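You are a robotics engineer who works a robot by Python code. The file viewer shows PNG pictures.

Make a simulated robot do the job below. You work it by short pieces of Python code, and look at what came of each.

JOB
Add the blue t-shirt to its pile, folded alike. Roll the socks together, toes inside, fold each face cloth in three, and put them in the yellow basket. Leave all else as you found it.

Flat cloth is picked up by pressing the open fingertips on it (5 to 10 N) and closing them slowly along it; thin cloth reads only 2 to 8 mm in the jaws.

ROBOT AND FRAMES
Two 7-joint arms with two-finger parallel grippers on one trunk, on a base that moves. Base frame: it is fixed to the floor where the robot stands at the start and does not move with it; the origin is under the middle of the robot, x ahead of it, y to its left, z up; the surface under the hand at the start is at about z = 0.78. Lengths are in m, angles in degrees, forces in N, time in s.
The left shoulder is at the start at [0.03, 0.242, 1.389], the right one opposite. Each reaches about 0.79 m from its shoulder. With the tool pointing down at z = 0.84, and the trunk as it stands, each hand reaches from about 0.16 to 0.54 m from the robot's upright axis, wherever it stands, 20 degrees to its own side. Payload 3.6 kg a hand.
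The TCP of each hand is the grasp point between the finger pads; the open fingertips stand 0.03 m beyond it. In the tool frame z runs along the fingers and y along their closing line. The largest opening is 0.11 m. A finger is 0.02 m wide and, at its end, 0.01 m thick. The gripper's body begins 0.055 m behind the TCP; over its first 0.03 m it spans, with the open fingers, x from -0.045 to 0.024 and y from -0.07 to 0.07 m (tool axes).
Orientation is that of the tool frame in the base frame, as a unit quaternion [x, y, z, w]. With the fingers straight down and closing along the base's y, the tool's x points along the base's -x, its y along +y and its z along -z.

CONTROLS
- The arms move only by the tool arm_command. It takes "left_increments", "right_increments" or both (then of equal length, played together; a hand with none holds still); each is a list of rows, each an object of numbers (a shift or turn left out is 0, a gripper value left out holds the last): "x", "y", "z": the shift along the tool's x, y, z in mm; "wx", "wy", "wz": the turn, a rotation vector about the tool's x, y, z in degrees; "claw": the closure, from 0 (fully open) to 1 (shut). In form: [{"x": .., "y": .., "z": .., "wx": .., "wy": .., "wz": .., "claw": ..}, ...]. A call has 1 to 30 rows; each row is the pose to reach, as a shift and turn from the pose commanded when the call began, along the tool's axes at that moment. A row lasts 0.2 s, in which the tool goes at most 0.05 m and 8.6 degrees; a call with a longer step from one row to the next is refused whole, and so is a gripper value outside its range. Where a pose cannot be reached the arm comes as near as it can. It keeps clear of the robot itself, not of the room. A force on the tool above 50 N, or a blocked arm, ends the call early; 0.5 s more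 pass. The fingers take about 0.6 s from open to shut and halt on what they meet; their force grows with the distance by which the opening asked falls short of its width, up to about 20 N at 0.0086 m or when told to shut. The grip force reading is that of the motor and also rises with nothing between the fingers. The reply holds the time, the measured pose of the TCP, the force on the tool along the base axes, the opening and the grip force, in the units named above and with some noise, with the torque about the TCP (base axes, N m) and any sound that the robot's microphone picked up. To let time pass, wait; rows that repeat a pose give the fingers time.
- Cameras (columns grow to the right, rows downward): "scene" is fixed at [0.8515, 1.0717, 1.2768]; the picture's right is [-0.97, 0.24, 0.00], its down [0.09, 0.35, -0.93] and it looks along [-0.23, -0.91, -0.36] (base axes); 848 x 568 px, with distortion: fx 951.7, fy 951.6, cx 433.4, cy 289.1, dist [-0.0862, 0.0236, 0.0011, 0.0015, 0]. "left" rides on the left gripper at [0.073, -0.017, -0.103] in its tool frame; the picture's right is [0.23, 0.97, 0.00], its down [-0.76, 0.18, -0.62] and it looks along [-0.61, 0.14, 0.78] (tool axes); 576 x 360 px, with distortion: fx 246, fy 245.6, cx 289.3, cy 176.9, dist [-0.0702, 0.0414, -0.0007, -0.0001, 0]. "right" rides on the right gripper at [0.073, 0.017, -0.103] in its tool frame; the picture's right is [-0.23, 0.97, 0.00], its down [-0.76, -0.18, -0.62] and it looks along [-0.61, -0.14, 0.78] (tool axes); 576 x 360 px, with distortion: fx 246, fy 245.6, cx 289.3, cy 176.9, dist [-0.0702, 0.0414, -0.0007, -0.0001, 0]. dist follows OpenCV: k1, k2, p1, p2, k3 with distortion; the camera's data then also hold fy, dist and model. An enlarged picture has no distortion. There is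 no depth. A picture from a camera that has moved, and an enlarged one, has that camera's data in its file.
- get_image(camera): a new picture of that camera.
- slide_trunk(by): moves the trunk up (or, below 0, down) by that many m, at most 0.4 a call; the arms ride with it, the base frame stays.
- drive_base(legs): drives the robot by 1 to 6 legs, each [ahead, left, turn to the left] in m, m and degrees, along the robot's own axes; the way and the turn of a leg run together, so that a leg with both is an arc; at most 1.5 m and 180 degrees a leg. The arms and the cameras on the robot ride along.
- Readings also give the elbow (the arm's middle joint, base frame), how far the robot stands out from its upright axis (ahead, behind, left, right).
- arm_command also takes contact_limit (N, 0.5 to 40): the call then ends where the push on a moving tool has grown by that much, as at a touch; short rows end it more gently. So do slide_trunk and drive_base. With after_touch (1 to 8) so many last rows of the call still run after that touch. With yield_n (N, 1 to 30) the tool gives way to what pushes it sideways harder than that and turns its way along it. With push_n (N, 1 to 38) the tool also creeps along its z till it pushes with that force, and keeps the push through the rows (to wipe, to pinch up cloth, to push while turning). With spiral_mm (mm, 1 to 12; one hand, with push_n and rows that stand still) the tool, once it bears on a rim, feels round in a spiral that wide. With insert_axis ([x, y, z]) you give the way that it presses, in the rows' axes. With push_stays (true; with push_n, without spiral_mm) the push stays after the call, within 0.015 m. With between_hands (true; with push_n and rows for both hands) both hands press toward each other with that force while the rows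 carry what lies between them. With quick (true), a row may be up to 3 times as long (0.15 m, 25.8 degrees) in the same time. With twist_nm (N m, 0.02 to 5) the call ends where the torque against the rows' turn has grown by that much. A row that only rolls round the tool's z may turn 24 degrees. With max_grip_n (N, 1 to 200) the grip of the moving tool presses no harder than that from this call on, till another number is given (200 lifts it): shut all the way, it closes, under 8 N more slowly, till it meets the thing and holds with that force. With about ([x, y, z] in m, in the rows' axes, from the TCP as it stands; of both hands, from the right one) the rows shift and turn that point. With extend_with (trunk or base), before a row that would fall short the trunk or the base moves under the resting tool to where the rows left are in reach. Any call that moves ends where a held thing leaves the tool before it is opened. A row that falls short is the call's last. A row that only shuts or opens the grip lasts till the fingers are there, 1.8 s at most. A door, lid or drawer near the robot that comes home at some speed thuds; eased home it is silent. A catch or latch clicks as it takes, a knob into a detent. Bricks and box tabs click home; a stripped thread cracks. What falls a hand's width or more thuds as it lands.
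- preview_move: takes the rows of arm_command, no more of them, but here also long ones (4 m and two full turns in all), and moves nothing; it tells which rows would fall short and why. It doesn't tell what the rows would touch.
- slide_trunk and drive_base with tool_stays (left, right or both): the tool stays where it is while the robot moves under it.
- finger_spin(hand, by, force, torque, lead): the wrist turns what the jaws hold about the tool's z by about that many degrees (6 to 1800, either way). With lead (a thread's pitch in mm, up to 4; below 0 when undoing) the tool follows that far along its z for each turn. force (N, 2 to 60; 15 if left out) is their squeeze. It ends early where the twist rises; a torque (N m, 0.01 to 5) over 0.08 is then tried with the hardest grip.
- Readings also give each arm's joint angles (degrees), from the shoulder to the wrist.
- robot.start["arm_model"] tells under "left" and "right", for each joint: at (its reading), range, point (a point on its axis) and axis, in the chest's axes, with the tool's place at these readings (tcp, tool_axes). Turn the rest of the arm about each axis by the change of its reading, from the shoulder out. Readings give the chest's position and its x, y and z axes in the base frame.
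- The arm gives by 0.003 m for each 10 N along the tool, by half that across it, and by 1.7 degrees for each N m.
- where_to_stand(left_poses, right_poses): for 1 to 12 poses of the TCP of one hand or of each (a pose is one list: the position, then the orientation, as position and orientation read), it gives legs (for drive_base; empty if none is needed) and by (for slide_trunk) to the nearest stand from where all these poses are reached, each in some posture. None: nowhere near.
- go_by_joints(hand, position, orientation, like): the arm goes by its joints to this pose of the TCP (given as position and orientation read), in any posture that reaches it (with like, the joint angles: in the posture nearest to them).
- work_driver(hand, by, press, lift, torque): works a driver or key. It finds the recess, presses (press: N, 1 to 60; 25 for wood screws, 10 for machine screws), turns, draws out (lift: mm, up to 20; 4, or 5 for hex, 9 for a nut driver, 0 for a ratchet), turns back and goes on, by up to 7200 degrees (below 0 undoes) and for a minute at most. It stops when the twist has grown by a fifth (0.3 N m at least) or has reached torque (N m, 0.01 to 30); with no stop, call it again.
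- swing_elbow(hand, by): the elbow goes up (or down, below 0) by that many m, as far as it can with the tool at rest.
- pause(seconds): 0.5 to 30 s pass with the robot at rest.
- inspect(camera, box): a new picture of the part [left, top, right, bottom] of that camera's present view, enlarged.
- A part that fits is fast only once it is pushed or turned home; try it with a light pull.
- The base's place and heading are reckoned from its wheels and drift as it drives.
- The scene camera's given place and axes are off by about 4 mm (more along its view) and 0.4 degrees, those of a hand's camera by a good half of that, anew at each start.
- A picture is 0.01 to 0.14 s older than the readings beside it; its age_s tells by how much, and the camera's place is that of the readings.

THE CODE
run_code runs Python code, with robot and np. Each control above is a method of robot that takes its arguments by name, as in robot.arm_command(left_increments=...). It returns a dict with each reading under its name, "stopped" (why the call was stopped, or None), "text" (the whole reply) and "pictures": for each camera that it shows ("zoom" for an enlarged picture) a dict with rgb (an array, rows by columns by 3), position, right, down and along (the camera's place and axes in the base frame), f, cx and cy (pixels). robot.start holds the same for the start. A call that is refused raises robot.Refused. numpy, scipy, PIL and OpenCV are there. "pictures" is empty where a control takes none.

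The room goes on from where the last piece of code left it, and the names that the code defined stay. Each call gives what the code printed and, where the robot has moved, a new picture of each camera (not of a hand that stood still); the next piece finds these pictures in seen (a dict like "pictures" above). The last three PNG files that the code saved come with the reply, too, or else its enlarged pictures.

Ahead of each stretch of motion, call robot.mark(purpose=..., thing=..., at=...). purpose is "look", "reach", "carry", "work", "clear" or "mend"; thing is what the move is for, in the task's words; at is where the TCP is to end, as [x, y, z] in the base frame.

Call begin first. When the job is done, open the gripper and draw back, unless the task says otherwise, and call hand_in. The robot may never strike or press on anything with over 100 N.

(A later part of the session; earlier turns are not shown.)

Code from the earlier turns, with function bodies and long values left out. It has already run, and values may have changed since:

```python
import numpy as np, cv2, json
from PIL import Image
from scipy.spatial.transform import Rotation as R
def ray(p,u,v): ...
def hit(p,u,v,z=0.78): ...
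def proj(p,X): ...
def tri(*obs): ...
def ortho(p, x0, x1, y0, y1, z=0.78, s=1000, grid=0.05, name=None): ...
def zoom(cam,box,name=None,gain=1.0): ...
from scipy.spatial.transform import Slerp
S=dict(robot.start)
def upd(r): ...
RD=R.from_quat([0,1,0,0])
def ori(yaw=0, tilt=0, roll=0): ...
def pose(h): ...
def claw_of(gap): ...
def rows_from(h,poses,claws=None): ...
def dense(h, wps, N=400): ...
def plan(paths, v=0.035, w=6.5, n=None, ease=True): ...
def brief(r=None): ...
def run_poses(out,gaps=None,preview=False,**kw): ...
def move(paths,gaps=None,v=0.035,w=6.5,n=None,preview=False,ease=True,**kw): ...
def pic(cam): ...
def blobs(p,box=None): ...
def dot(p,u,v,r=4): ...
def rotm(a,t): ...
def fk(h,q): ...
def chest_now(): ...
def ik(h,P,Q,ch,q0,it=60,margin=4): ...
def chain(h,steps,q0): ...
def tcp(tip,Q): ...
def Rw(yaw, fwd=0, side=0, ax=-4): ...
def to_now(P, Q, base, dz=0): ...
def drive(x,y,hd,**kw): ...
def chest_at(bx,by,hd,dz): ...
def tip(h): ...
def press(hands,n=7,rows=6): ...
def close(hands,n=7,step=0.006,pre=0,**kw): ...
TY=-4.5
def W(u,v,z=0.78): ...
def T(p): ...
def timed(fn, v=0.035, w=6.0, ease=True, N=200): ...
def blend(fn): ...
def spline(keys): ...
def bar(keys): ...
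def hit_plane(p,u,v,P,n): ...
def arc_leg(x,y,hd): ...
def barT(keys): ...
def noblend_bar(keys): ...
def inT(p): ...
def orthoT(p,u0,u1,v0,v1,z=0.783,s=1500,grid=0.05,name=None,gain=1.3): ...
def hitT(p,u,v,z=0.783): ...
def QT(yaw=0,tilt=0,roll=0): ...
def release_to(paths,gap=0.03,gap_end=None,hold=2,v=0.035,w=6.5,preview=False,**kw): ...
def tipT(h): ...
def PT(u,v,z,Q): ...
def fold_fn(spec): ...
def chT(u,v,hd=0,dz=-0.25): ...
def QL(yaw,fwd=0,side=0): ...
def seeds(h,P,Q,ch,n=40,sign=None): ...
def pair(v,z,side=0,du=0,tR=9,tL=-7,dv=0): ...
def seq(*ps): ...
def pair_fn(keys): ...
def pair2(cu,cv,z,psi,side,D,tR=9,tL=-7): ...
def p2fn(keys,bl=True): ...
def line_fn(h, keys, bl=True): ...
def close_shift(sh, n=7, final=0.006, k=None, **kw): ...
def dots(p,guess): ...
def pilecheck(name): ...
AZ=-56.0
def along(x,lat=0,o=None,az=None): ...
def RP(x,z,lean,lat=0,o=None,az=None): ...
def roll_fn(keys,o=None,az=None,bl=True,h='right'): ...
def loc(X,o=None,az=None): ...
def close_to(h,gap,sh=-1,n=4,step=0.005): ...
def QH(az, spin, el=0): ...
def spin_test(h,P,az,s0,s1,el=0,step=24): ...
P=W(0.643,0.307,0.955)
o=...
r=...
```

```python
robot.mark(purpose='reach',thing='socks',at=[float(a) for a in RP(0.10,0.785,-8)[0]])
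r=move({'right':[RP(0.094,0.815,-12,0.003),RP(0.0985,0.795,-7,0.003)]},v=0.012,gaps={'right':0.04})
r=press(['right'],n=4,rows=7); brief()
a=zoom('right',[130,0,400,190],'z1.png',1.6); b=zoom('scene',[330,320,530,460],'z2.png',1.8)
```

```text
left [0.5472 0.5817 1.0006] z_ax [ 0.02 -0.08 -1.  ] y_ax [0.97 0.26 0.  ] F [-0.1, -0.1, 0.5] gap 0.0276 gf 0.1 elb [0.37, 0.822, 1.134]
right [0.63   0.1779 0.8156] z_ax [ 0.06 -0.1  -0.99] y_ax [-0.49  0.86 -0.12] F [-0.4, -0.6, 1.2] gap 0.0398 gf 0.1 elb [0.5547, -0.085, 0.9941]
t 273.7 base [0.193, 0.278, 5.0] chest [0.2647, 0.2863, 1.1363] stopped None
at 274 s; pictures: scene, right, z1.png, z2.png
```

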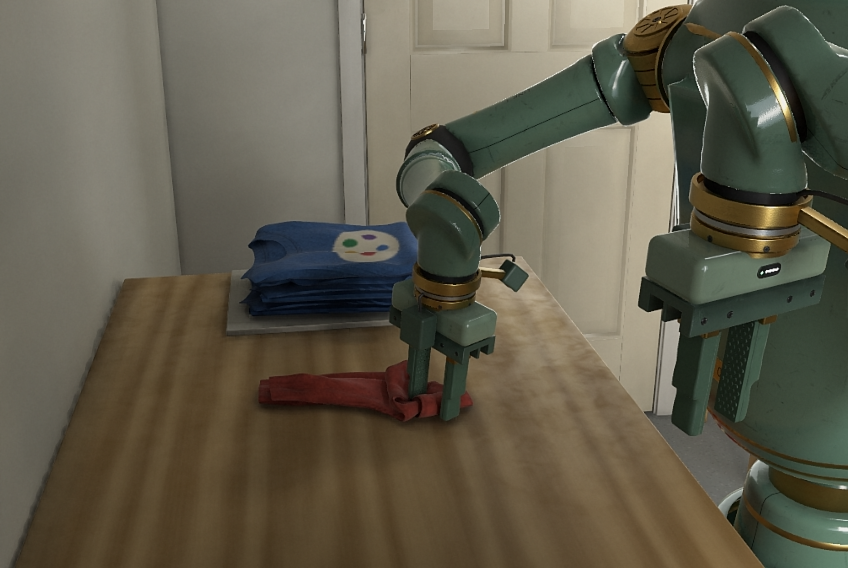

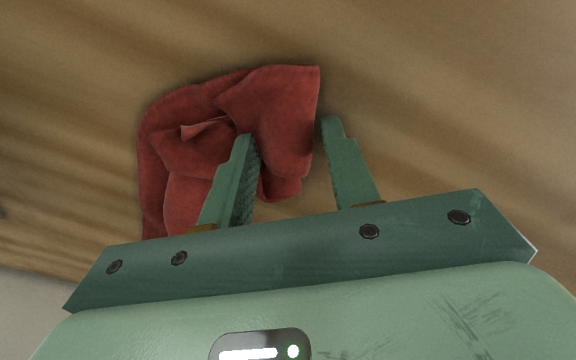

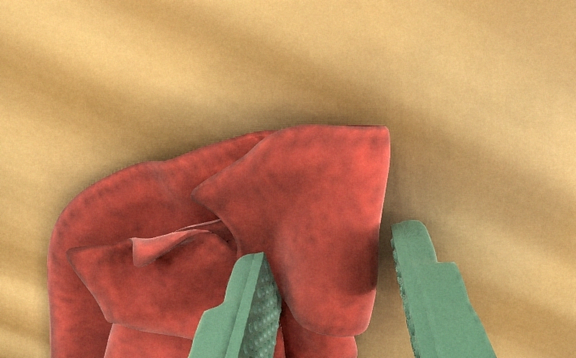

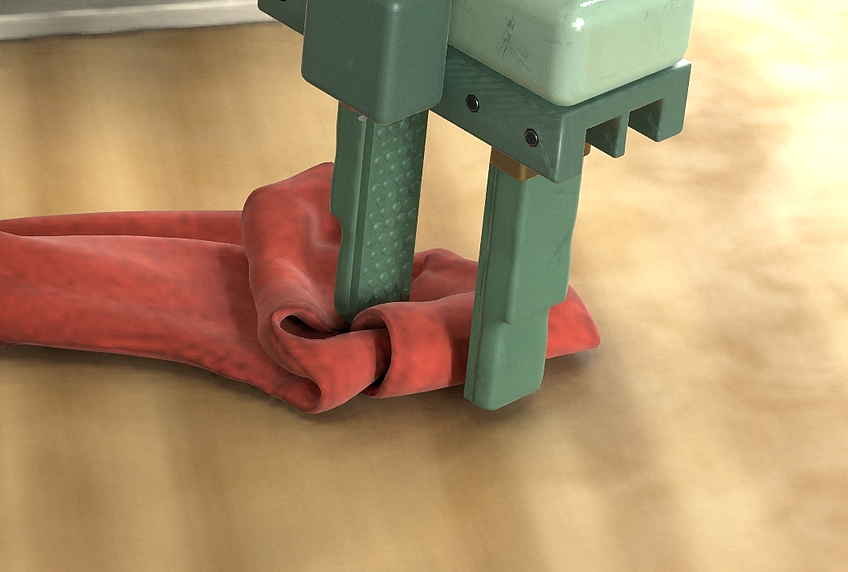

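```python
r=close_to('right',0.008,n=4); brief(); l0=loc(tip('right')); print(l0)
a=zoom('right',[130,0,400,190],'z1.png',1.6); b=zoom('scene',[330,320,530,460],'z2.png',1.8)
```

```text
left [0.547  0.5818 1.0006] z_ax [ 0.02 -0.08 -1.  ] y_ax [0.97 0.26 0.  ] F [-0.3, -0.2, 0.5] gap 0.0276 gf 0.1 elb [0.37, 0.822, 1.134]
right [0.6376 0.1647 0.815 ] z_ax [ 0.06 -0.11 -0.99] y_ax [-0.49  0.86 -0.12] F [-0.3, 0.4, 3.4] gap 0.0089 gf 2.1 elb [0.5501, -0.0949, 0.9959]
t 275.8 base [0.193, 0.278, 5.0] chest [0.2645, 0.2864, 1.1363] stopped None
[0.1151 0.0029 0.7852]
at 276 s; pictures: scene, right, z1.png, z2.png
```

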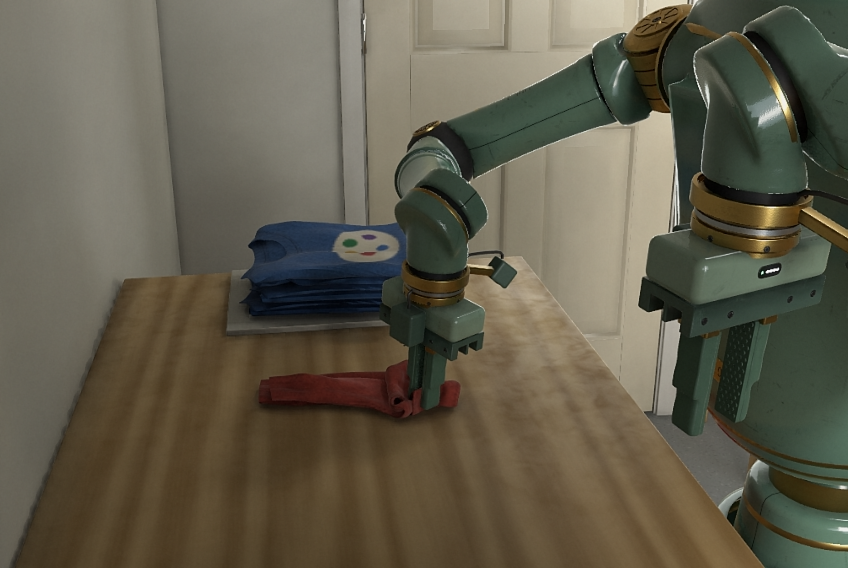

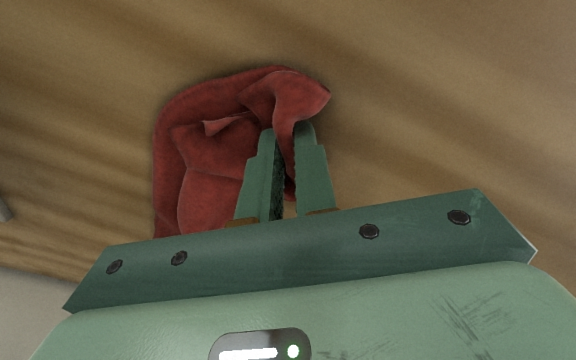

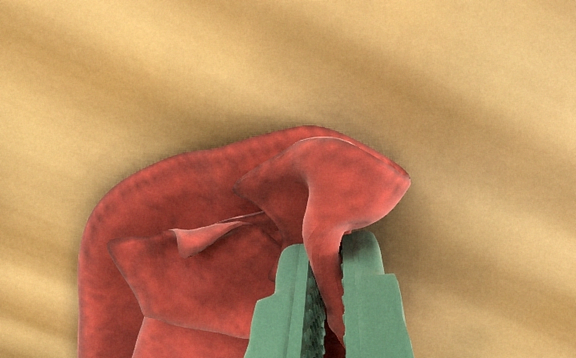

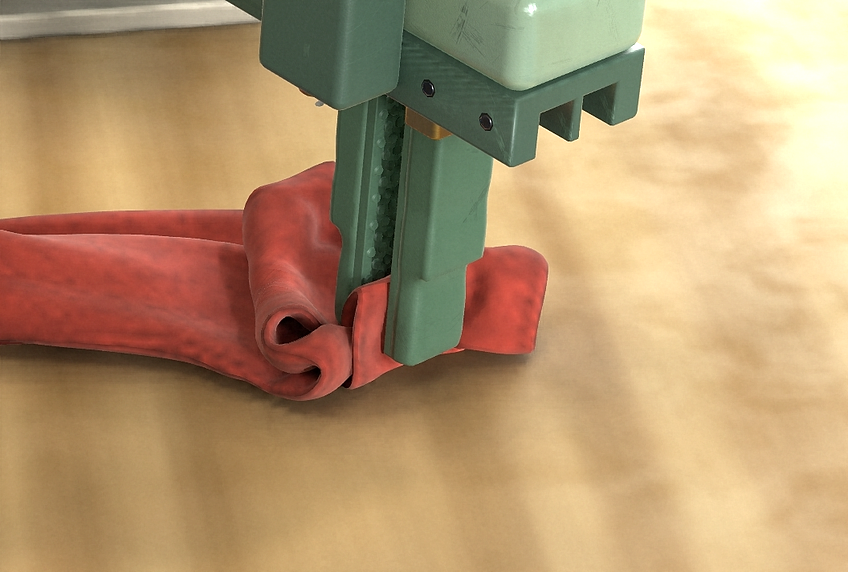

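```python
def roll2(keys,h='right'):
    f=spline(keys)   # u, v, z, heading of the roll, lean
    return blend(lambda s:{h:(lambda k:PT(k[0],k[1],k[2],QT(k[3]+90,0,k[4])))(f(s))})
p0=tipT('right'); p1=along(0.122,0.004); p2=along(0.143,0.010); p3=along(0.158,0.016)
o=timed(roll2([[*p0,AZ,-7],[*p1,0.812,AZ+4,14],[*p2,0.824,AZ+14,38],[*p3,0.814,AZ+24,56]]),v=0.012,w=6.5)
r=run_poses(o,preview=True)
if 'every row' in r['text']:
    robot.mark(purpose='work',thing='socks',at=[float(a) for a in o['right'][-1][0]])
    r=run_poses(o,{'right':[0.0]*len(o['right'])}); brief()
    a=zoom('right',[130,0,400,190],'z1.png',1.6); b=zoom('scene',[300,310,500,450],'z2.png',1.8)
```

```text
13 rows; every row is in reach
left [0.5472 0.5816 1.0008] z_ax [ 0.02 -0.08 -1.  ] y_ax [0.97 0.26 0.  ] F [-0.3, -0.3, 0.2] gap 0.0276 gf 0.0 elb [0.37, 0.822, 1.134]
right [0.6918 0.1149 0.8293] z_ax [-0.66  0.5  -0.56] y_ax [-0.45  0.33  0.83] F [-1.3, -1.0, 0.6] gap 0.0054 gf 16.2 elb [0.552, -0.0832, 0.988]
t 278.7 base [0.193, 0.278, 5.0] chest [0.2642, 0.2859, 1.1372] stopped None
at 279 s; pictures: scene, right, z1.png, z2.png
```

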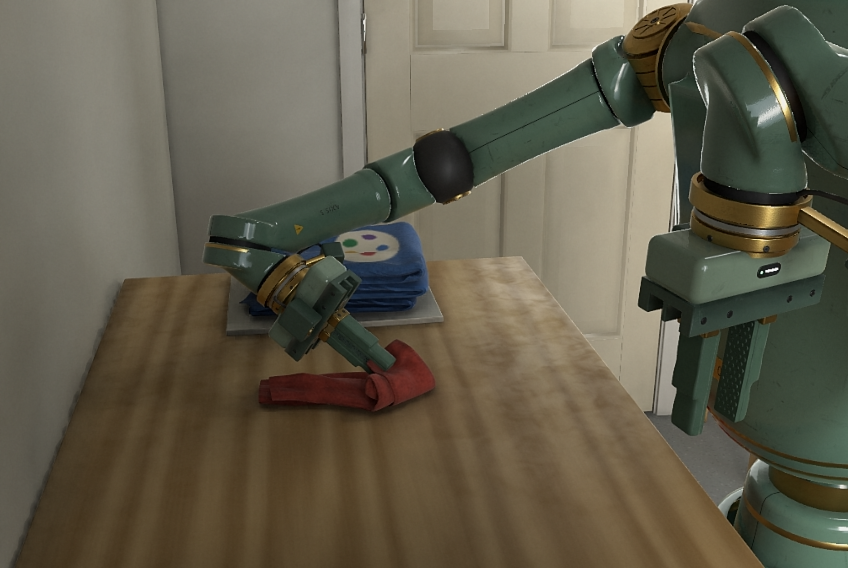

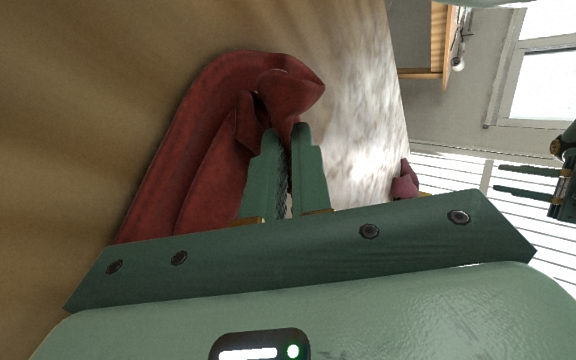

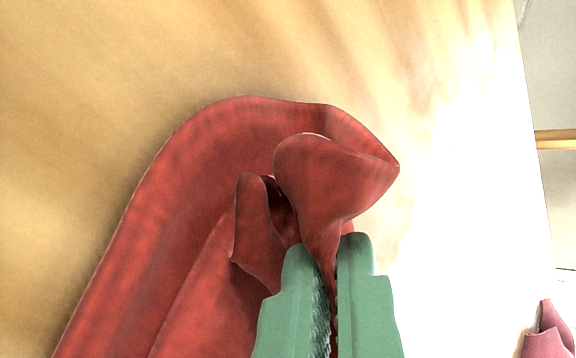

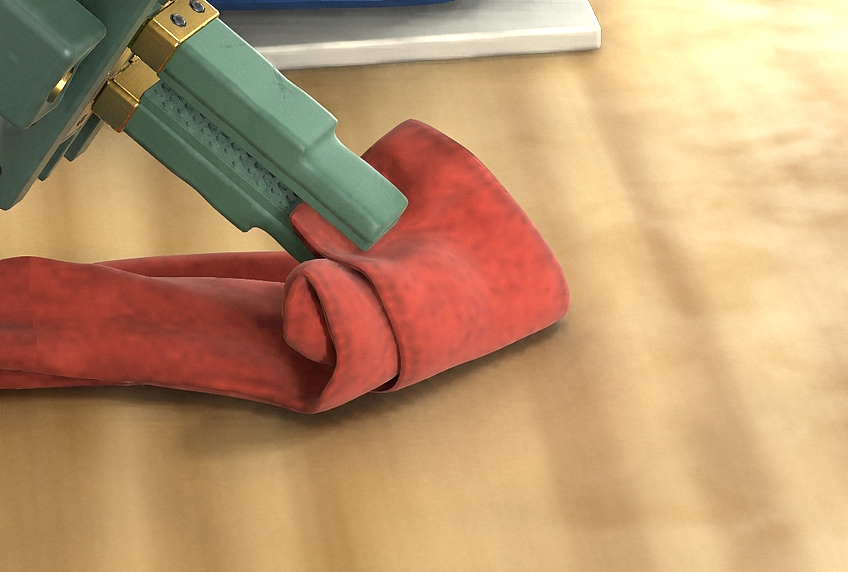

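```python
brief()
print(tipT('right'))
```

```text
left [0.5472 0.5816 1.0008] z_ax [ 0.02 -0.08 -1.  ] y_ax [0.97 0.26 0.  ] F [-0.3, -0.3, 0.2] gap 0.0276 gf 0.0 elb [0.37, 0.822, 1.134]
right [0.6918 0.1149 0.8293] z_ax [-0.66  0.5  -0.56] y_ax [-0.45  0.33  0.83] F [-1.3, -1.0, 0.6] gap 0.0054 gf 16.2 elb [0.552, -0.0832, 0.988]
t 278.7 base [0.193, 0.278, 5.0] chest [0.2642, 0.2859, 1.1372] stopped None
[0.6597 0.1822 0.8125]
at 279 s; pictures: none, as the robot has not moved
```

```python
p=pic('scene')
c=proj(p,W(0.68,0.18,0.80)); print(c)
z=zoom('scene',[int(c[0]-130),int(c[1]-100),int(c[0]+130),int(c[1]+70)],'a.png',1.3)
Image.fromarray(pic('right')['rgb']).resize((1152,720)).save('b.png')
Image.fromarray(pic('left')['rgb']).resize((1152,720)).save('c.png')
```

```text
[[365.7647 381.894 ]]
Traceback (most recent call last):
  File "code92", line 3, in <module>
    z=zoom('scene',[int(c[0]-130),int(c[1]-100),int(c[0]+130),int(c[1]+70)],'a.png',1.3)
                    ~~~^^^^^^^^^^
TypeError: only length-1 arrays can be converted to Python scalars
at 279 s; pictures: none, as the robot has not moved
```

```python
c=c[0]
z=zoom('scene',[int(c[0]-130),int(c[1]-100),int(c[0]+130),int(c[1]+70)],'a.png',1.3)
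Image.fromarray(pic('right')['rgb']).resize((1152,720)).save('b.png')
Image.fromarray(pic('left')['rgb']).resize((1152,720)).save('c.png')
```

```text
at 279 s; pictures: a.png, b.png, c.png
```

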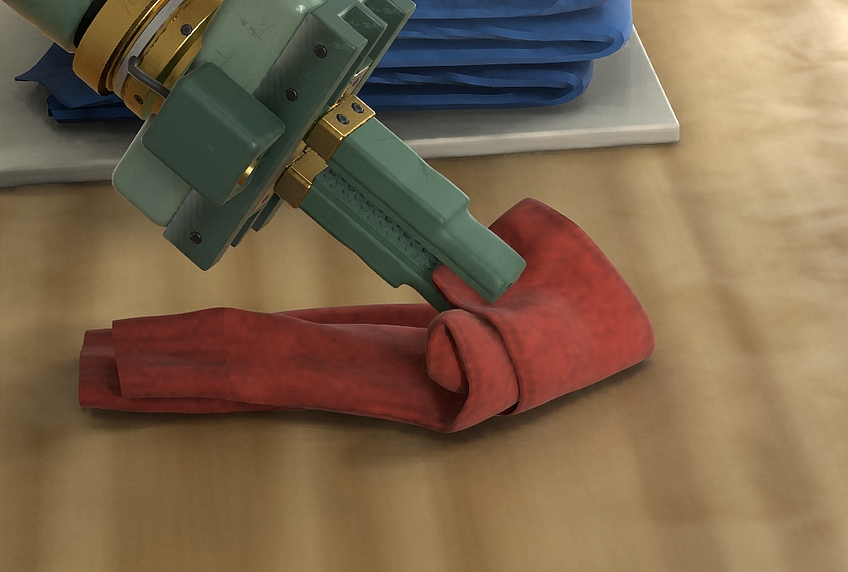

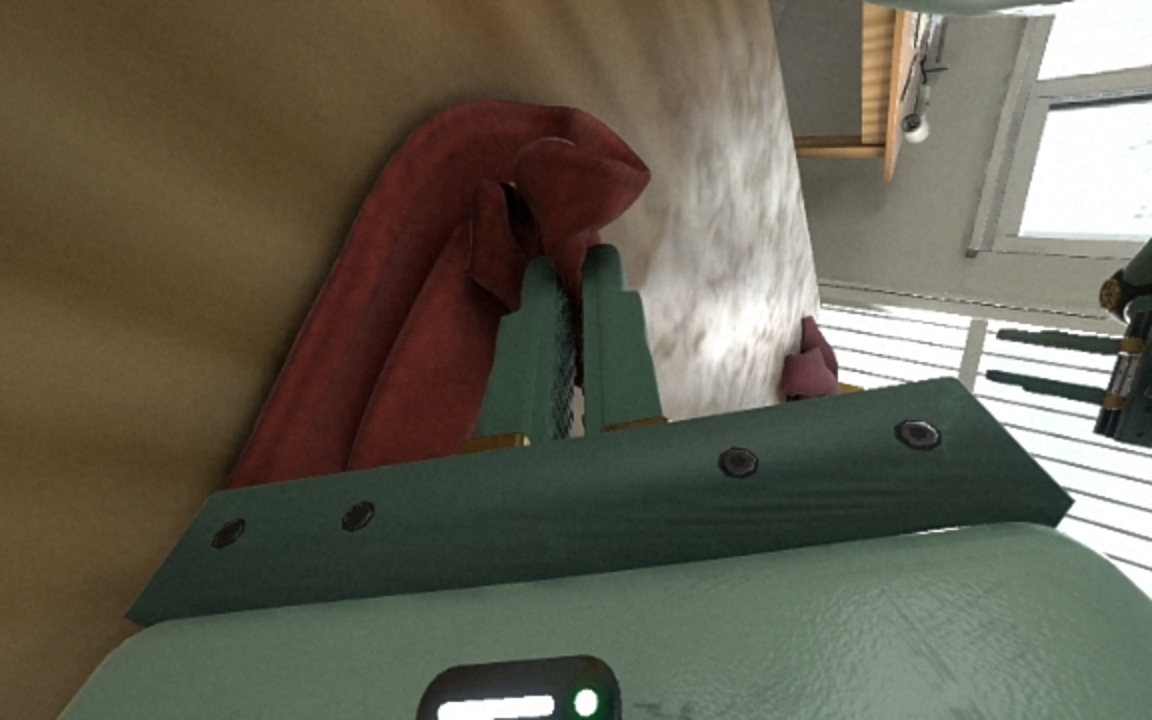

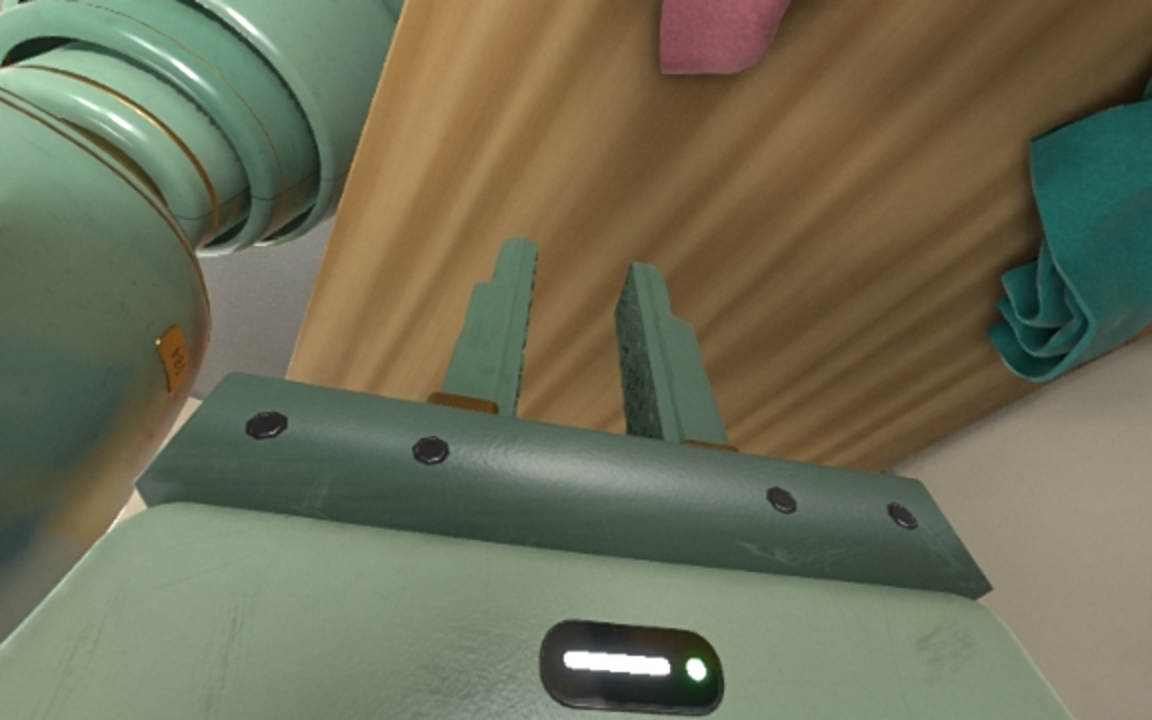

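```python
p0,q0=pose('right'); y=q0.apply([0,1,0]); zz=q0.apply([0,0,1])
g0=S['right_finger_gap']; g1=0.05
out=[];G=[]
for a in (0.35,0.7,1.0,1.0):
    g=g0+(g1-g0)*a; out.append((p0+y*(g-g0)/2+np.array([0,0,-0.002])*a,q0)); G.append(g)
p1=out[-1][0]
def f(s):
    return {'right':None}
tipw=p1+zz*0.03; t1=T(tipw); print(t1)
t2=T(tipw-zz*0.035+np.array([0,0,0.002]))
fs=spline([[t1[0],t1[1],t1[2],-32,56],[t2[0],t2[1],t2[2],-32,55],[0.675,0.172,0.885,-28,30],[0.635,0.185,0.885,-22,-5]])
o2=timed(lambda s:{'right':(lambda k:PT(k[0],k[1],k[2],QT(k[3]+90,0,k[4])))(fs(s))})['right']
allp={'right':out+o2}; GG={'right':G+[0.05]*len(o2)}
r=run_poses(allp,GG,preview=True)
if 'every row' in r['text']:
    robot.mark(purpose='clear',thing='socks',at=list(o2[-1][0]))
    run_poses(allp,GG); brief()
    z=zoom('scene',[int(c[0]-130),int(c[1]-100),int(c[0]+130),int(c[1]+70)],'a.png',1.3)
    orthoT(pic('right'),0.55,0.85,0.03,0.33,z=0.80,s=2500,grid=0.05,name='b.png',gain=1.6)
```

```text
[0.6491 0.1887 0.8289]
18 rows; right hand would fall short: row 5, 6, 7 (row 5: joint 5 at its end (1 is at the shoulder); short by 0.01 m and 1.0 degrees; another posture of the arm reaches the last pose; with extend_with the robot looks for a place from which the rows are in reach)
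at 279 s; pictures: scene
```

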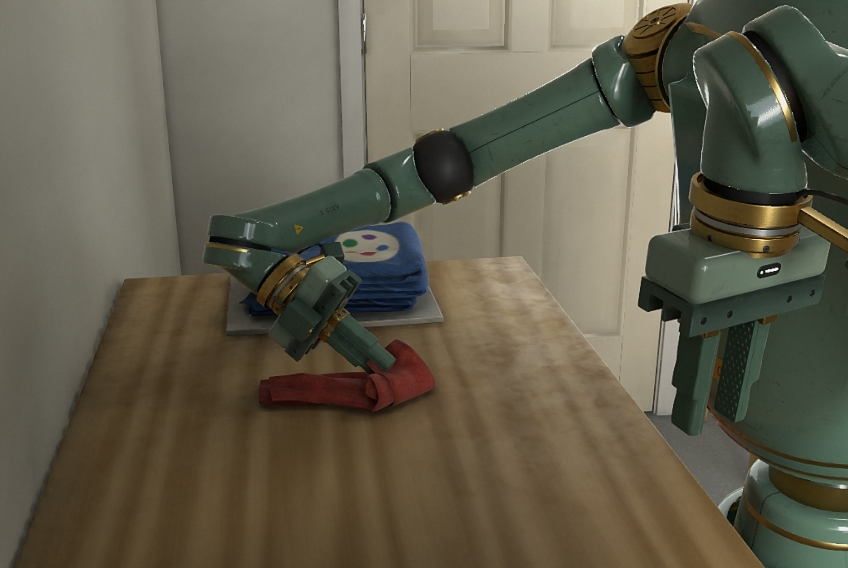

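```python
fs=spline([[t1[0],t1[1],t1[2],-32,56],[t2[0]-0.003,t2[1]+0.002,t2[2]+0.002,-32,47],[0.670,0.174,0.885,-28,26],[0.635,0.185,0.885,-22,-5]])
o2=timed(lambda s:{'right':(lambda k:PT(k[0],k[1],k[2],QT(k[3]+90,0,k[4])))(fs(s))})['right']
allp={'right':out+o2}; GG={'right':G+[0.05]*len(o2)}
r=run_poses(allp,GG,preview=True)
if 'every row' in r['text']:
    robot.mark(purpose='clear',thing='socks',at=list(o2[-1][0]))
    run_poses(allp,GG); brief()
    z=zoom('scene',[int(c[0]-130),int(c[1]-100),int(c[0]+130),int(c[1]+70)],'a.png',1.3)
    orthoT(pic('right'),0.55,0.85,0.03,0.33,z=0.80,s=2500,grid=0.05,name='b.png',gain=1.6)
```

```text
17 rows; every row is in reach
left [0.5472 0.5816 1.0007] z_ax [ 0.02 -0.08 -1.  ] y_ax [0.97 0.26 0.  ] F [-0.5, -0.1, 0.2] gap 0.0276 gf 0.0 elb [0.37, 0.822, 1.134]
right [0.6459 0.1357 0.9151] z_ax [ 0.07 -0.04 -1.  ] y_ax [-0.89  0.44 -0.09] F [-0.5, -0.2, 0.0] gap 0.0504 gf 0.0 elb [0.549, -0.1251, 1.0361]
t 283.0 base [0.193, 0.278, 5.0] chest [0.2643, 0.286, 1.1372] stopped None
at 283 s; pictures: scene, right, a.png, b.png
```

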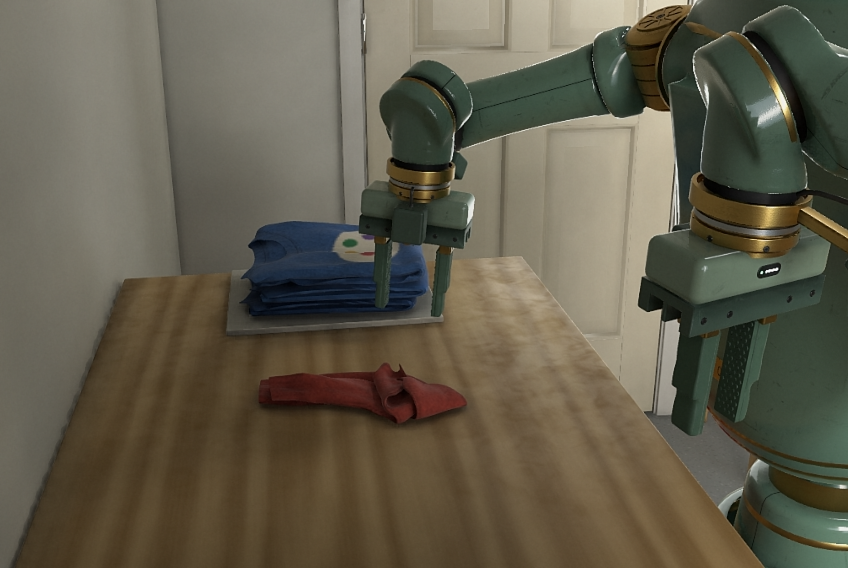

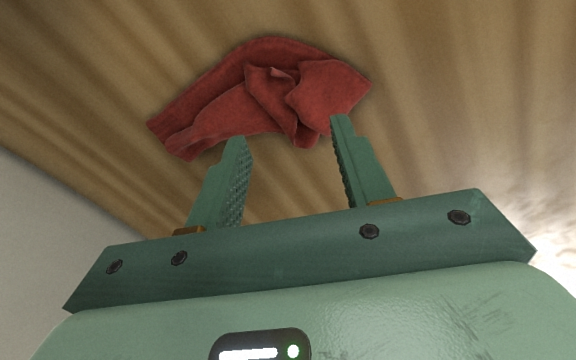

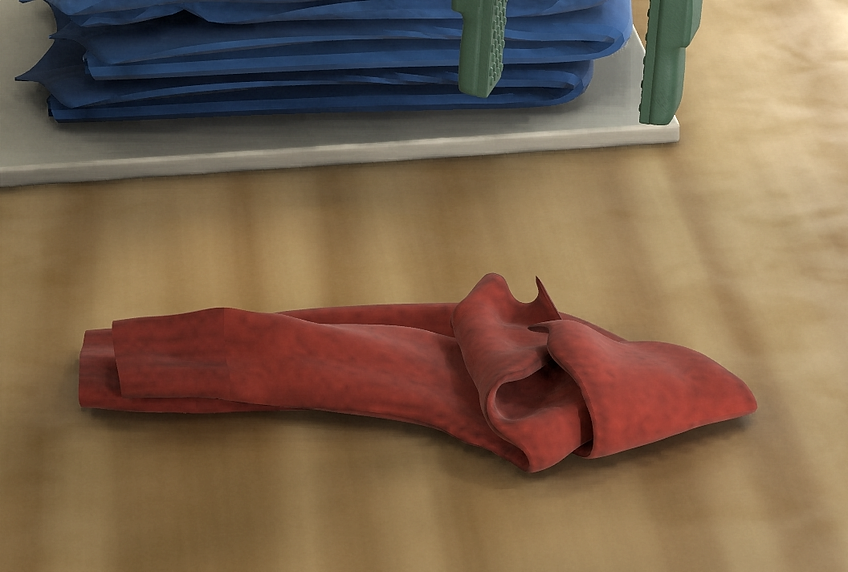

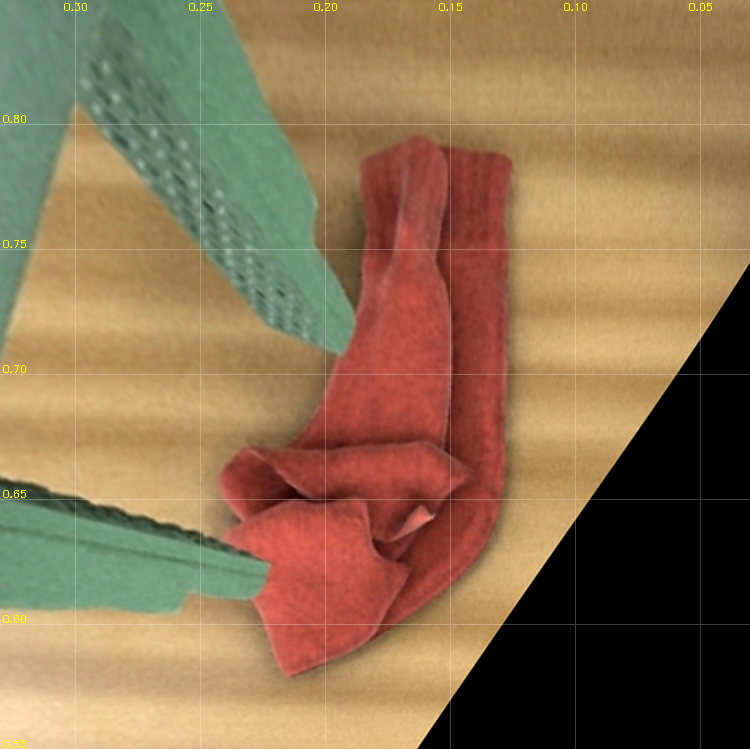

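```python
z1=zoom('scene',[365,350,475,430],'a.png',1.6)
z2=zoom('right',[215,25,385,160],'b.png',2.0)
```

```text
at 283 s; pictures: a.png, b.png
```

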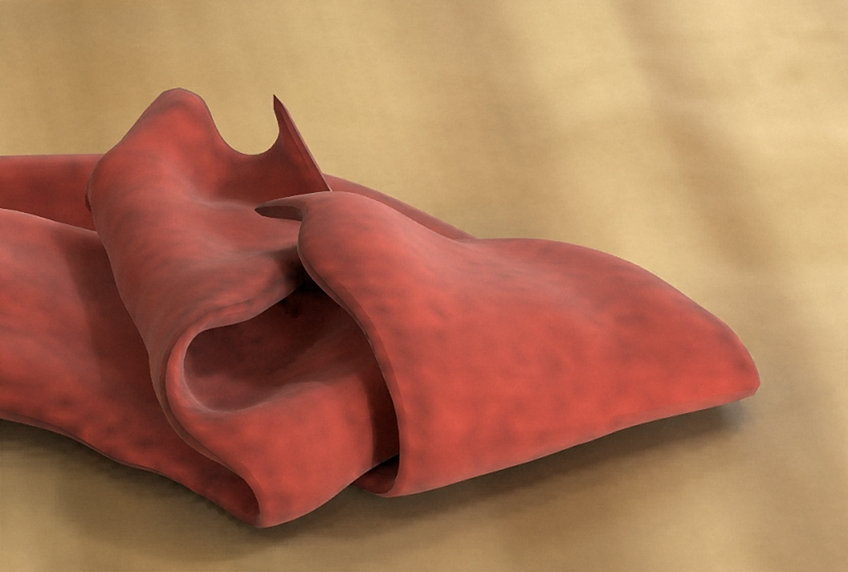

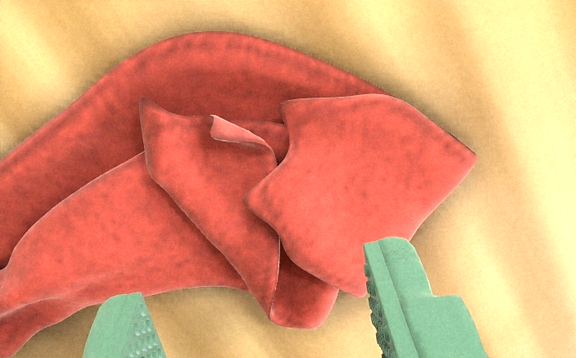

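```python
def QM(az,pitch,spin):
    # mandrel: fingers point at azimuth az (T frame), pitch>0 tips up; spin 0: camera on top, closing line level
    return R.from_euler('z',TY+az,degrees=True)*R.from_euler('y',90-pitch,degrees=True)*R.from_euler('z',180+spin,degrees=True)
Q=QM(-40,-20,0); print(Q.as_matrix().round(2))
ch=chest_now()
qL=np.array(S['left_joint angles']); qR=np.array(S['right_joint angles'])
print('right')
chain('right',[('cuff',*PT(0.785,0.163,0.785,QT(83,0,3)),ch),('up',*PT(0.72,0.19,0.95,QT(50,0,10)),ch),('up2',*PT(0.68,0.24,1.08,QT(0,0,30)),ch),('top',*PT(0.67,0.27,1.19,QT(-40,0,55)),ch)],qR)
for az in (-25,-40,-55):
  print('az',az)
  for sgn in (1,-1):
    q=qL.copy(); Q0=pose('left')[1]; P0=pose('left')[0]
    P1,Q1=PT(0.68,0.27,0.90,QM(az,-20,0))
    sl=Slerp([0,1],R.concatenate([Q0,Q1]))
    for s in np.linspace(0,1,12): q,e,a,pts=ik('left',P0+(P1-P0)*s,sl(s),ch,q)
    if sgn==1: print('spin0',q.round(0),e,a,T(pts[3]).round(2))
    for sp in range(10,720,10):
        q2,e,a,pts=ik('left',*PT(0.68,0.27,0.90,QM(az,-20,sgn*sp)),ch,q,it=100)
        if e>0.002 or a>1: break
        q=q2
    print('  limit',sgn*(sp-10),q.round(0),T(pts[3]).round(2))
```

```text
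[[ 0.24 -0.7   0.67]
 [-0.24 -0.71 -0.66]
 [ 0.94  0.   -0.34]]
right
right cuff err 0.000 0.0 [  62.   25.  -43.   72.   97. -130.    3.] elb [ 0.56 -0.04  0.97] wr [0.81 0.1  1.  ]
right up err 0.000 0.0 [  85.   38.  -59.   92.  141. -139.   65.] elb [ 0.58 -0.1   1.07] wr [0.76 0.11 1.17]
right up2 err 0.000 0.0 [  95.   46.  -56.  106.  141. -111.  109.] elb [ 0.56 -0.14  1.12] wr [0.69 0.08 1.27]
right top err 0.000 0.0 [104.  50. -52. 128. 110. -92. 157.] elb [ 0.54 -0.16  1.16] wr [0.56 0.09 1.32]
az -25
spin0 [  92.   10. -113.  116.   20.  -84.  -53.] 1.8503904047952018e-05 0.0021477282114358066 [0.51 0.63 1.07]
  limit 160 [ 125.  -17. -143.  116.   30.  -83. -165.] [0.51 0.48 1.24]
  limit -340 [  8. -19. -35. 116.   8. -63. 166.] [0.24 0.43 0.84]
az -40
spin0 [  83.   22. -103.  115.    9.  -55.  -81.] 3.072099971825857e-05 0.00309501461696039 [0.48 0.68 1.04]
  limit 150 [ 121.   -4. -143.  115.    2.  -67. -166.] [0.52 0.55 1.22]
  limit -360 [ 12. -19. -26. 115.  37. -73. 168.] [0.26 0.44 0.84]
az -55
spin0 [  79.   27.  -94.  110.   20.  -27. -115.] 9.650943169502991e-05 0.04204376046740691 [0.46 0.71 1.02]
  limit 150 [ 118.    7. -141.  110.  -29.  -45. -168.] [0.52 0.61 1.2 ]
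  limit -370 [ 19. -19. -17. 110.  60. -87. 168.] [0.29 0.45 0.84]
at 283 s; pictures: none, as the robot has not moved
```

```python
t=tipT('right'); print(t)
fn=line_fn('right',[[t[0],t[1],t[2],68,0,-5],[0.735,0.17,0.875,78,0,-3],[0.785,0.164,0.835,83,0,-2]])
o=timed(fn)
r=run_poses(o,{'right':0.042},preview=True)
if 'every row' in r['text']:
    robot.mark(purpose='reach',thing='socks',at=list(o['right'][-1][0]))
    run_poses(o,{'right':0.042}); brief()
    pr=pic('right')
    orthoT(pr,0.70,0.86,0.08,0.24,z=0.785,s=4000,grid=0.02,name='b.png',gain=1.6)
    ps=pic('scene'); c2=proj(ps,W(0.78,0.16,0.80))[0]
    z=zoom('scene',[int(c2[0]-70),int(c2[1]-60),int(c2[0]+70),int(c2[1]+35)],'a.png',1.4)
```

```text
[0.6356 0.1848 0.8852]
7 rows; every row is in reach
left [0.5474 0.5816 1.0007] z_ax [ 0.02 -0.08 -1.  ] y_ax [0.97 0.26 0.  ] F [-0.3, -0.2, 0.1] gap 0.0276 gf 0.2 elb [0.37, 0.822, 1.134]
right [0.7943 0.1018 0.865 ] z_ax [ 0.03 -0.   -1.  ] y_ax [-0.98  0.2  -0.03] F [-0.4, -0.6, 0.1] gap 0.0424 gf 0.0 elb [0.5599, -0.0631, 0.9869]
t 284.8 base [0.193, 0.278, 5.0] chest [0.2642, 0.2859, 1.1376] stopped None
at 285 s; pictures: scene, right, b.png, a.png
```

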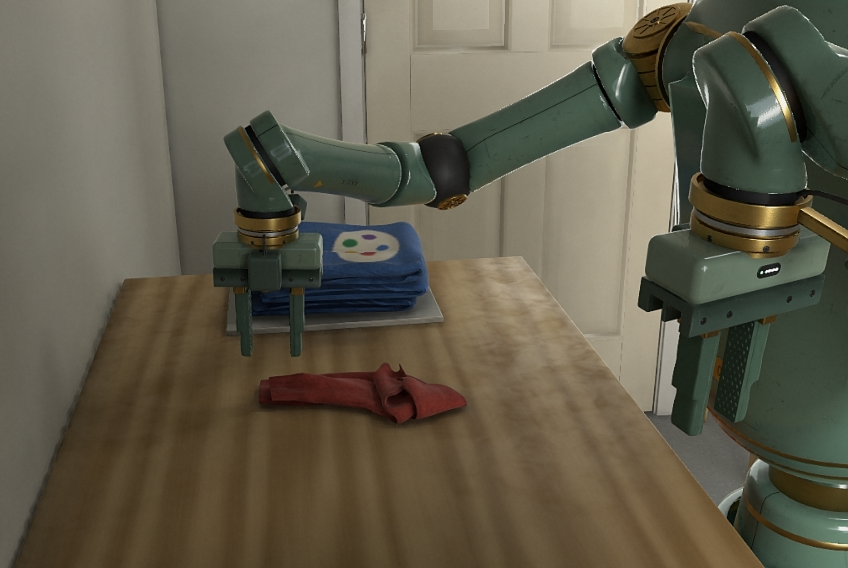

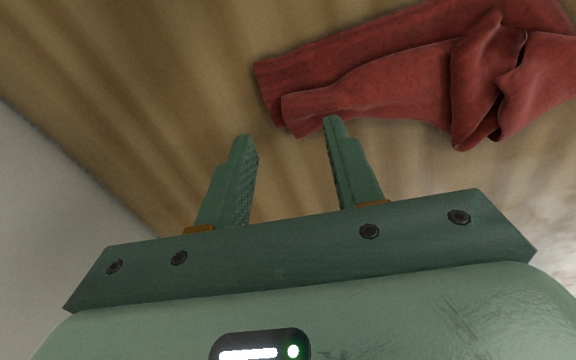

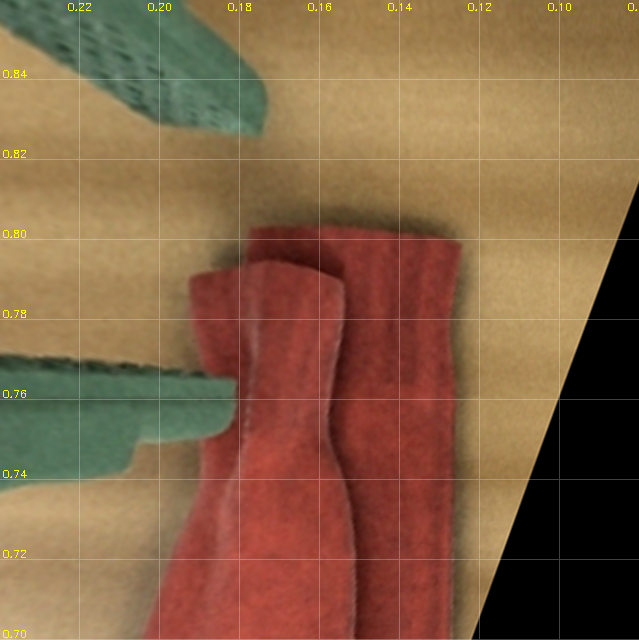

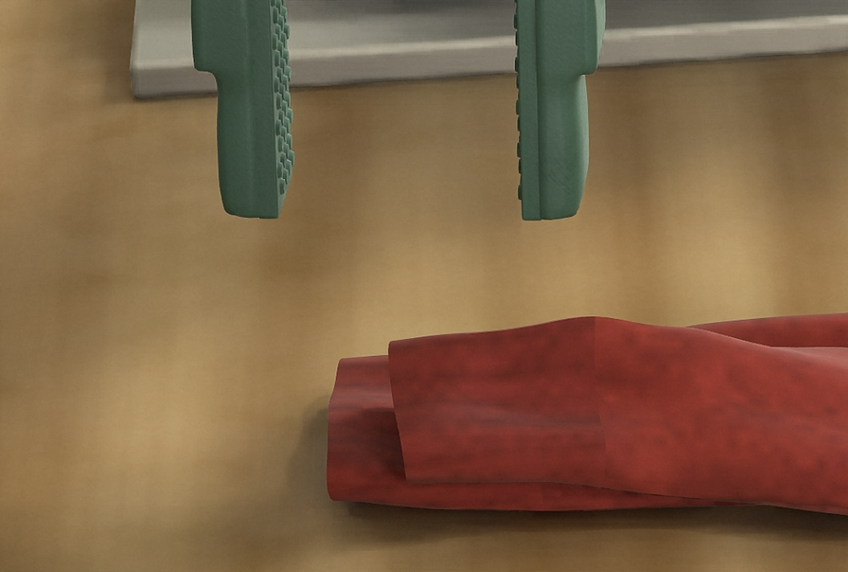

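```python
P,Q=PT(0.7875,0.164,0.793,QT(86,0,6))
robot.mark(purpose='reach',thing='socks',at=list(P))
r=move({'right':[(P,Q)]},v=0.02,preview=True)
if 'every row' in r['text']:
    move({'right':[(P,Q)]},v=0.02)
    press(['right'],6,6); print(tipT('right'),S['right_force'])
    close_shift({'right':+1},n=5,final=0.008); brief(); print(tipT('right'))
    z=zoom('scene',[int(c2[0]-70),int(c2[1]-60),int(c2[0]+70),int(c2[1]+35)],'a.png',1.4)
```

```text
5 rows; every row is in reach
[0.7872 0.1644 0.7819] [-0.9, -0.7, 2.7]
left [0.5471 0.5818 1.0006] z_ax [ 0.02 -0.08 -1.  ] y_ax [0.97 0.26 0.  ] F [-0.4, -0.4, 0.2] gap 0.0276 gf 0.1 elb [0.37, 0.822, 1.134]
right [0.7837 0.1041 0.8131] z_ax [-0.1   0.01 -0.99] y_ax [-0.98  0.15  0.1 ] F [0.8, -0.6, 5.1] gap 0.0051 gf 19.8 elb [0.5562, -0.0471, 0.9701]
t 290.4 base [0.193, 0.278, 5.0] chest [0.2639, 0.2861, 1.1377] stopped None
[0.7701 0.1654 0.7833]
at 290 s; pictures: scene, right, a.png
```

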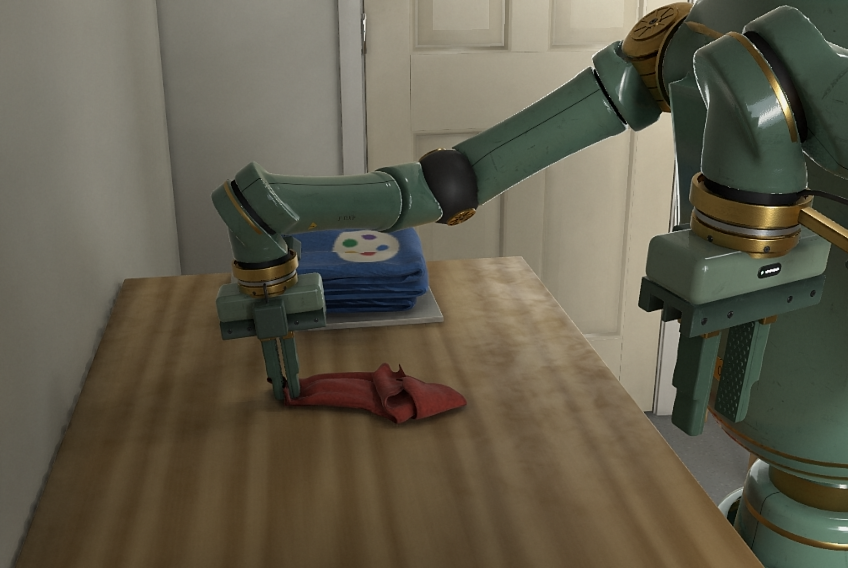

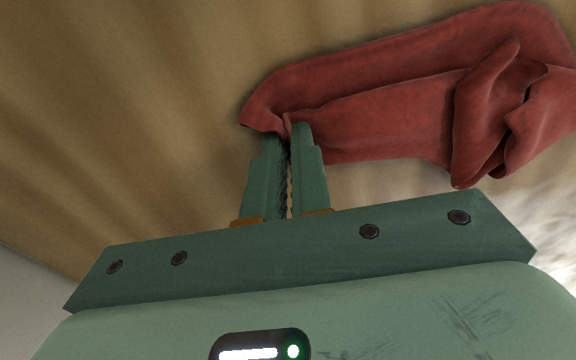

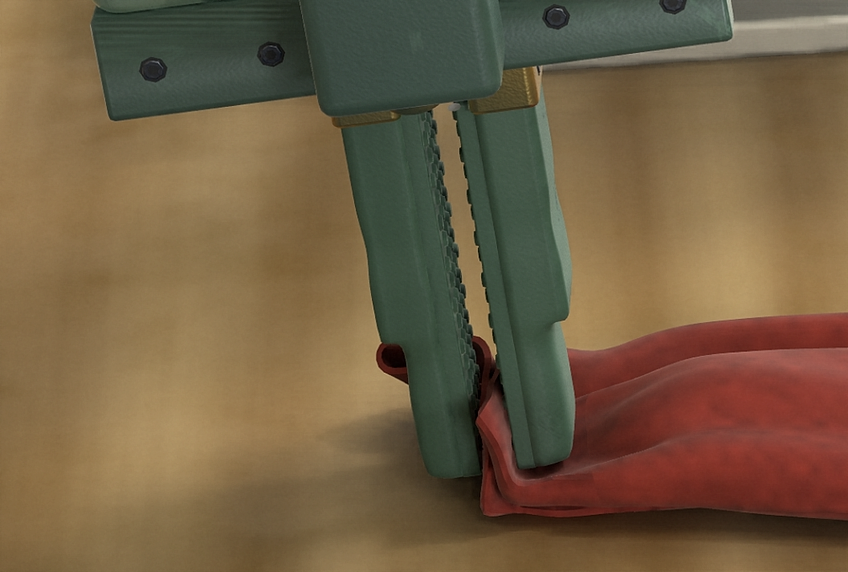

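```python
def mand_fn(keys,h='left'):
    f=spline(keys)  # u,v,z,az,pitch,spin
    return lambda s:{h:(lambda k:PT(k[0],k[1],k[2],QM(k[3],k[4],k[5])))(f(s))}
def mand_of(h='left',az=None):
    Q=pose(h)[1]; zt=R.from_euler('z',-TY,degrees=True).apply(Q.apply([0,0,1]))
    a=np.degrees(np.arctan2(zt[1],zt[0])) if az is None else az; pch=np.degrees(np.arcsin(zt[2]))
    sp=(QM(a,pch,0).inv()*Q).as_rotvec(degrees=True)
    return list(tipT(h))+[a,pch,sp[2]]
print(mand_of('left'),mand_of('left',-40))
k0=mand_of('left',-50)
def prev(h,poses,n=30):
    idx=np.unique(np.linspace(0,len(poses)-1,min(len(poses),n)).round().astype(int))
    r=robot.preview_move(**{h+'_increments':rows_from(h,[poses[i] for i in idx])}); return r['text']
for s0,s1 in ((135,-300),(-315,140),(-270,140)):
    f=blend(mand_fn([k0,[0.58,0.47,0.96,-45,-55,(k0[5]+s0)/2],[0.64,0.33,0.93,-40,-20,s0]]))
    A=[f(s)['left'] for s in np.linspace(0,1,13)[1:]]
    B=[PT(0.72,0.26,0.90,QM(-40,-20,s0))]
    C=[PT(0.72,0.26,0.90+0.06*a,QM(-40,-20+25*a,s0+(s1-s0)*a)) for a in np.linspace(0,1,17)[1:]]
    try: print(s0,s1,prev('left',A+B+C))
    except Exception as e: print(s0,e)
```

```text
[np.float64(0.5006120377977276), np.float64(0.6205969360358249), np.float64(0.9707029417064058), np.float64(-70.07885213316035), np.float64(-85.25215044801942), np.float64(-179.71452126288327)] [np.float64(0.5006120377977276), np.float64(0.6205969360358249), np.float64(0.9707029417064058), -40, np.float64(-85.25215044801942), np.float64(-149.70431022764689)]
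135 -300 left hand would fall short: row 8, 9 (row 8: joint 7 at its end (1 is at the shoulder); short by 0.002 m and 17.0 degrees; another posture of the arm reaches the last pose; with extend_with the robot looks for a place from which the rows are in reach)
-315 140 every row is in reach
-270 140 every row is in reach
at 290 s; pictures: scene
```

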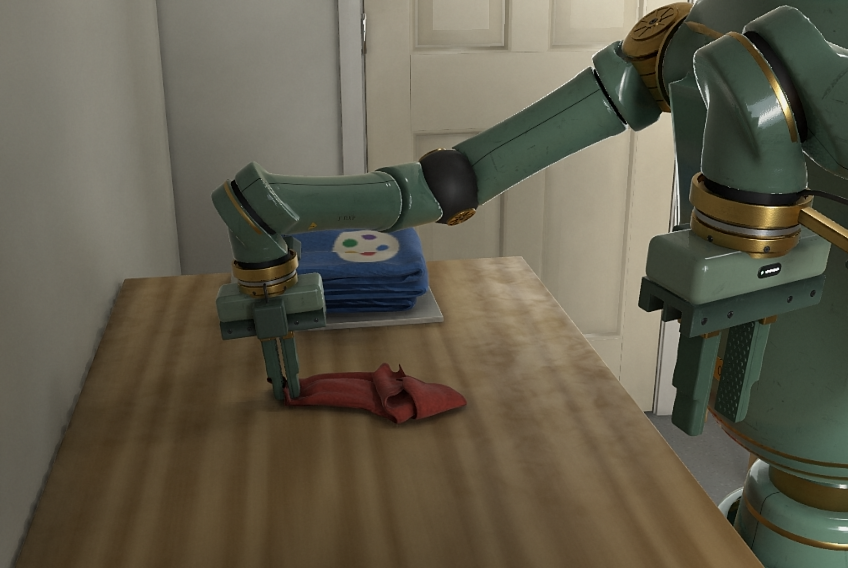

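```python
t=tipT('right')
fR=line_fn('right',[[t[0],t[1],t[2],86,0,6],[0.745,0.17,0.87,80,0,6],[0.705,0.19,0.98,55,0,14],[0.70,0.22,1.09,5,0,34],[0.71,0.245,1.19,-40,0,55]])
fL=blend(mand_fn([k0,[0.54,0.54,0.975,-47,-66,-205],[0.58,0.45,0.965,-44,-44,-260],[0.615,0.37,0.945,-40,-20,-315]]))
o=timed(lambda s:{**fR(s),**fL(s)},v=0.03,w=6.5)
r=run_poses(o,{'left':0.06},preview=True)
if 'every row' in r['text']:
    robot.mark(purpose='work',thing='socks',at=list(o['right'][-1][0]))
    run_poses(o,{'left':0.06}); brief(); print(S['left_joint angles'],S["left joints allow a turn about the tool's z of"])
```

```text
31 rows; every row is in reach
left [0.6223 0.3416 0.9546] z_ax [ 0.68 -0.65 -0.34] y_ax [-0.66 -0.34 -0.67] F [-0.7, -0.3, 0.1] gap 0.0587 gf 0.2 elb [0.364, 0.685, 0.8821]
right [0.7106 0.1723 1.2076] z_ax [ 0.57  0.58 -0.58] y_ax [0.4  0.41 0.82] F [0.9, 0.5, 0.1] gap 0.0048 gf 20.5 elb [0.5231, -0.1761, 1.1708]
t 297.8 base [0.193, 0.278, 5.0] chest [0.2644, 0.2861, 1.1367] stopped None
[32.2, 31.6, -44.9, 138.8, 40.0, -65.3, 172.9] [360.0, -30.0]
at 298 s; pictures: scene, right, left
```

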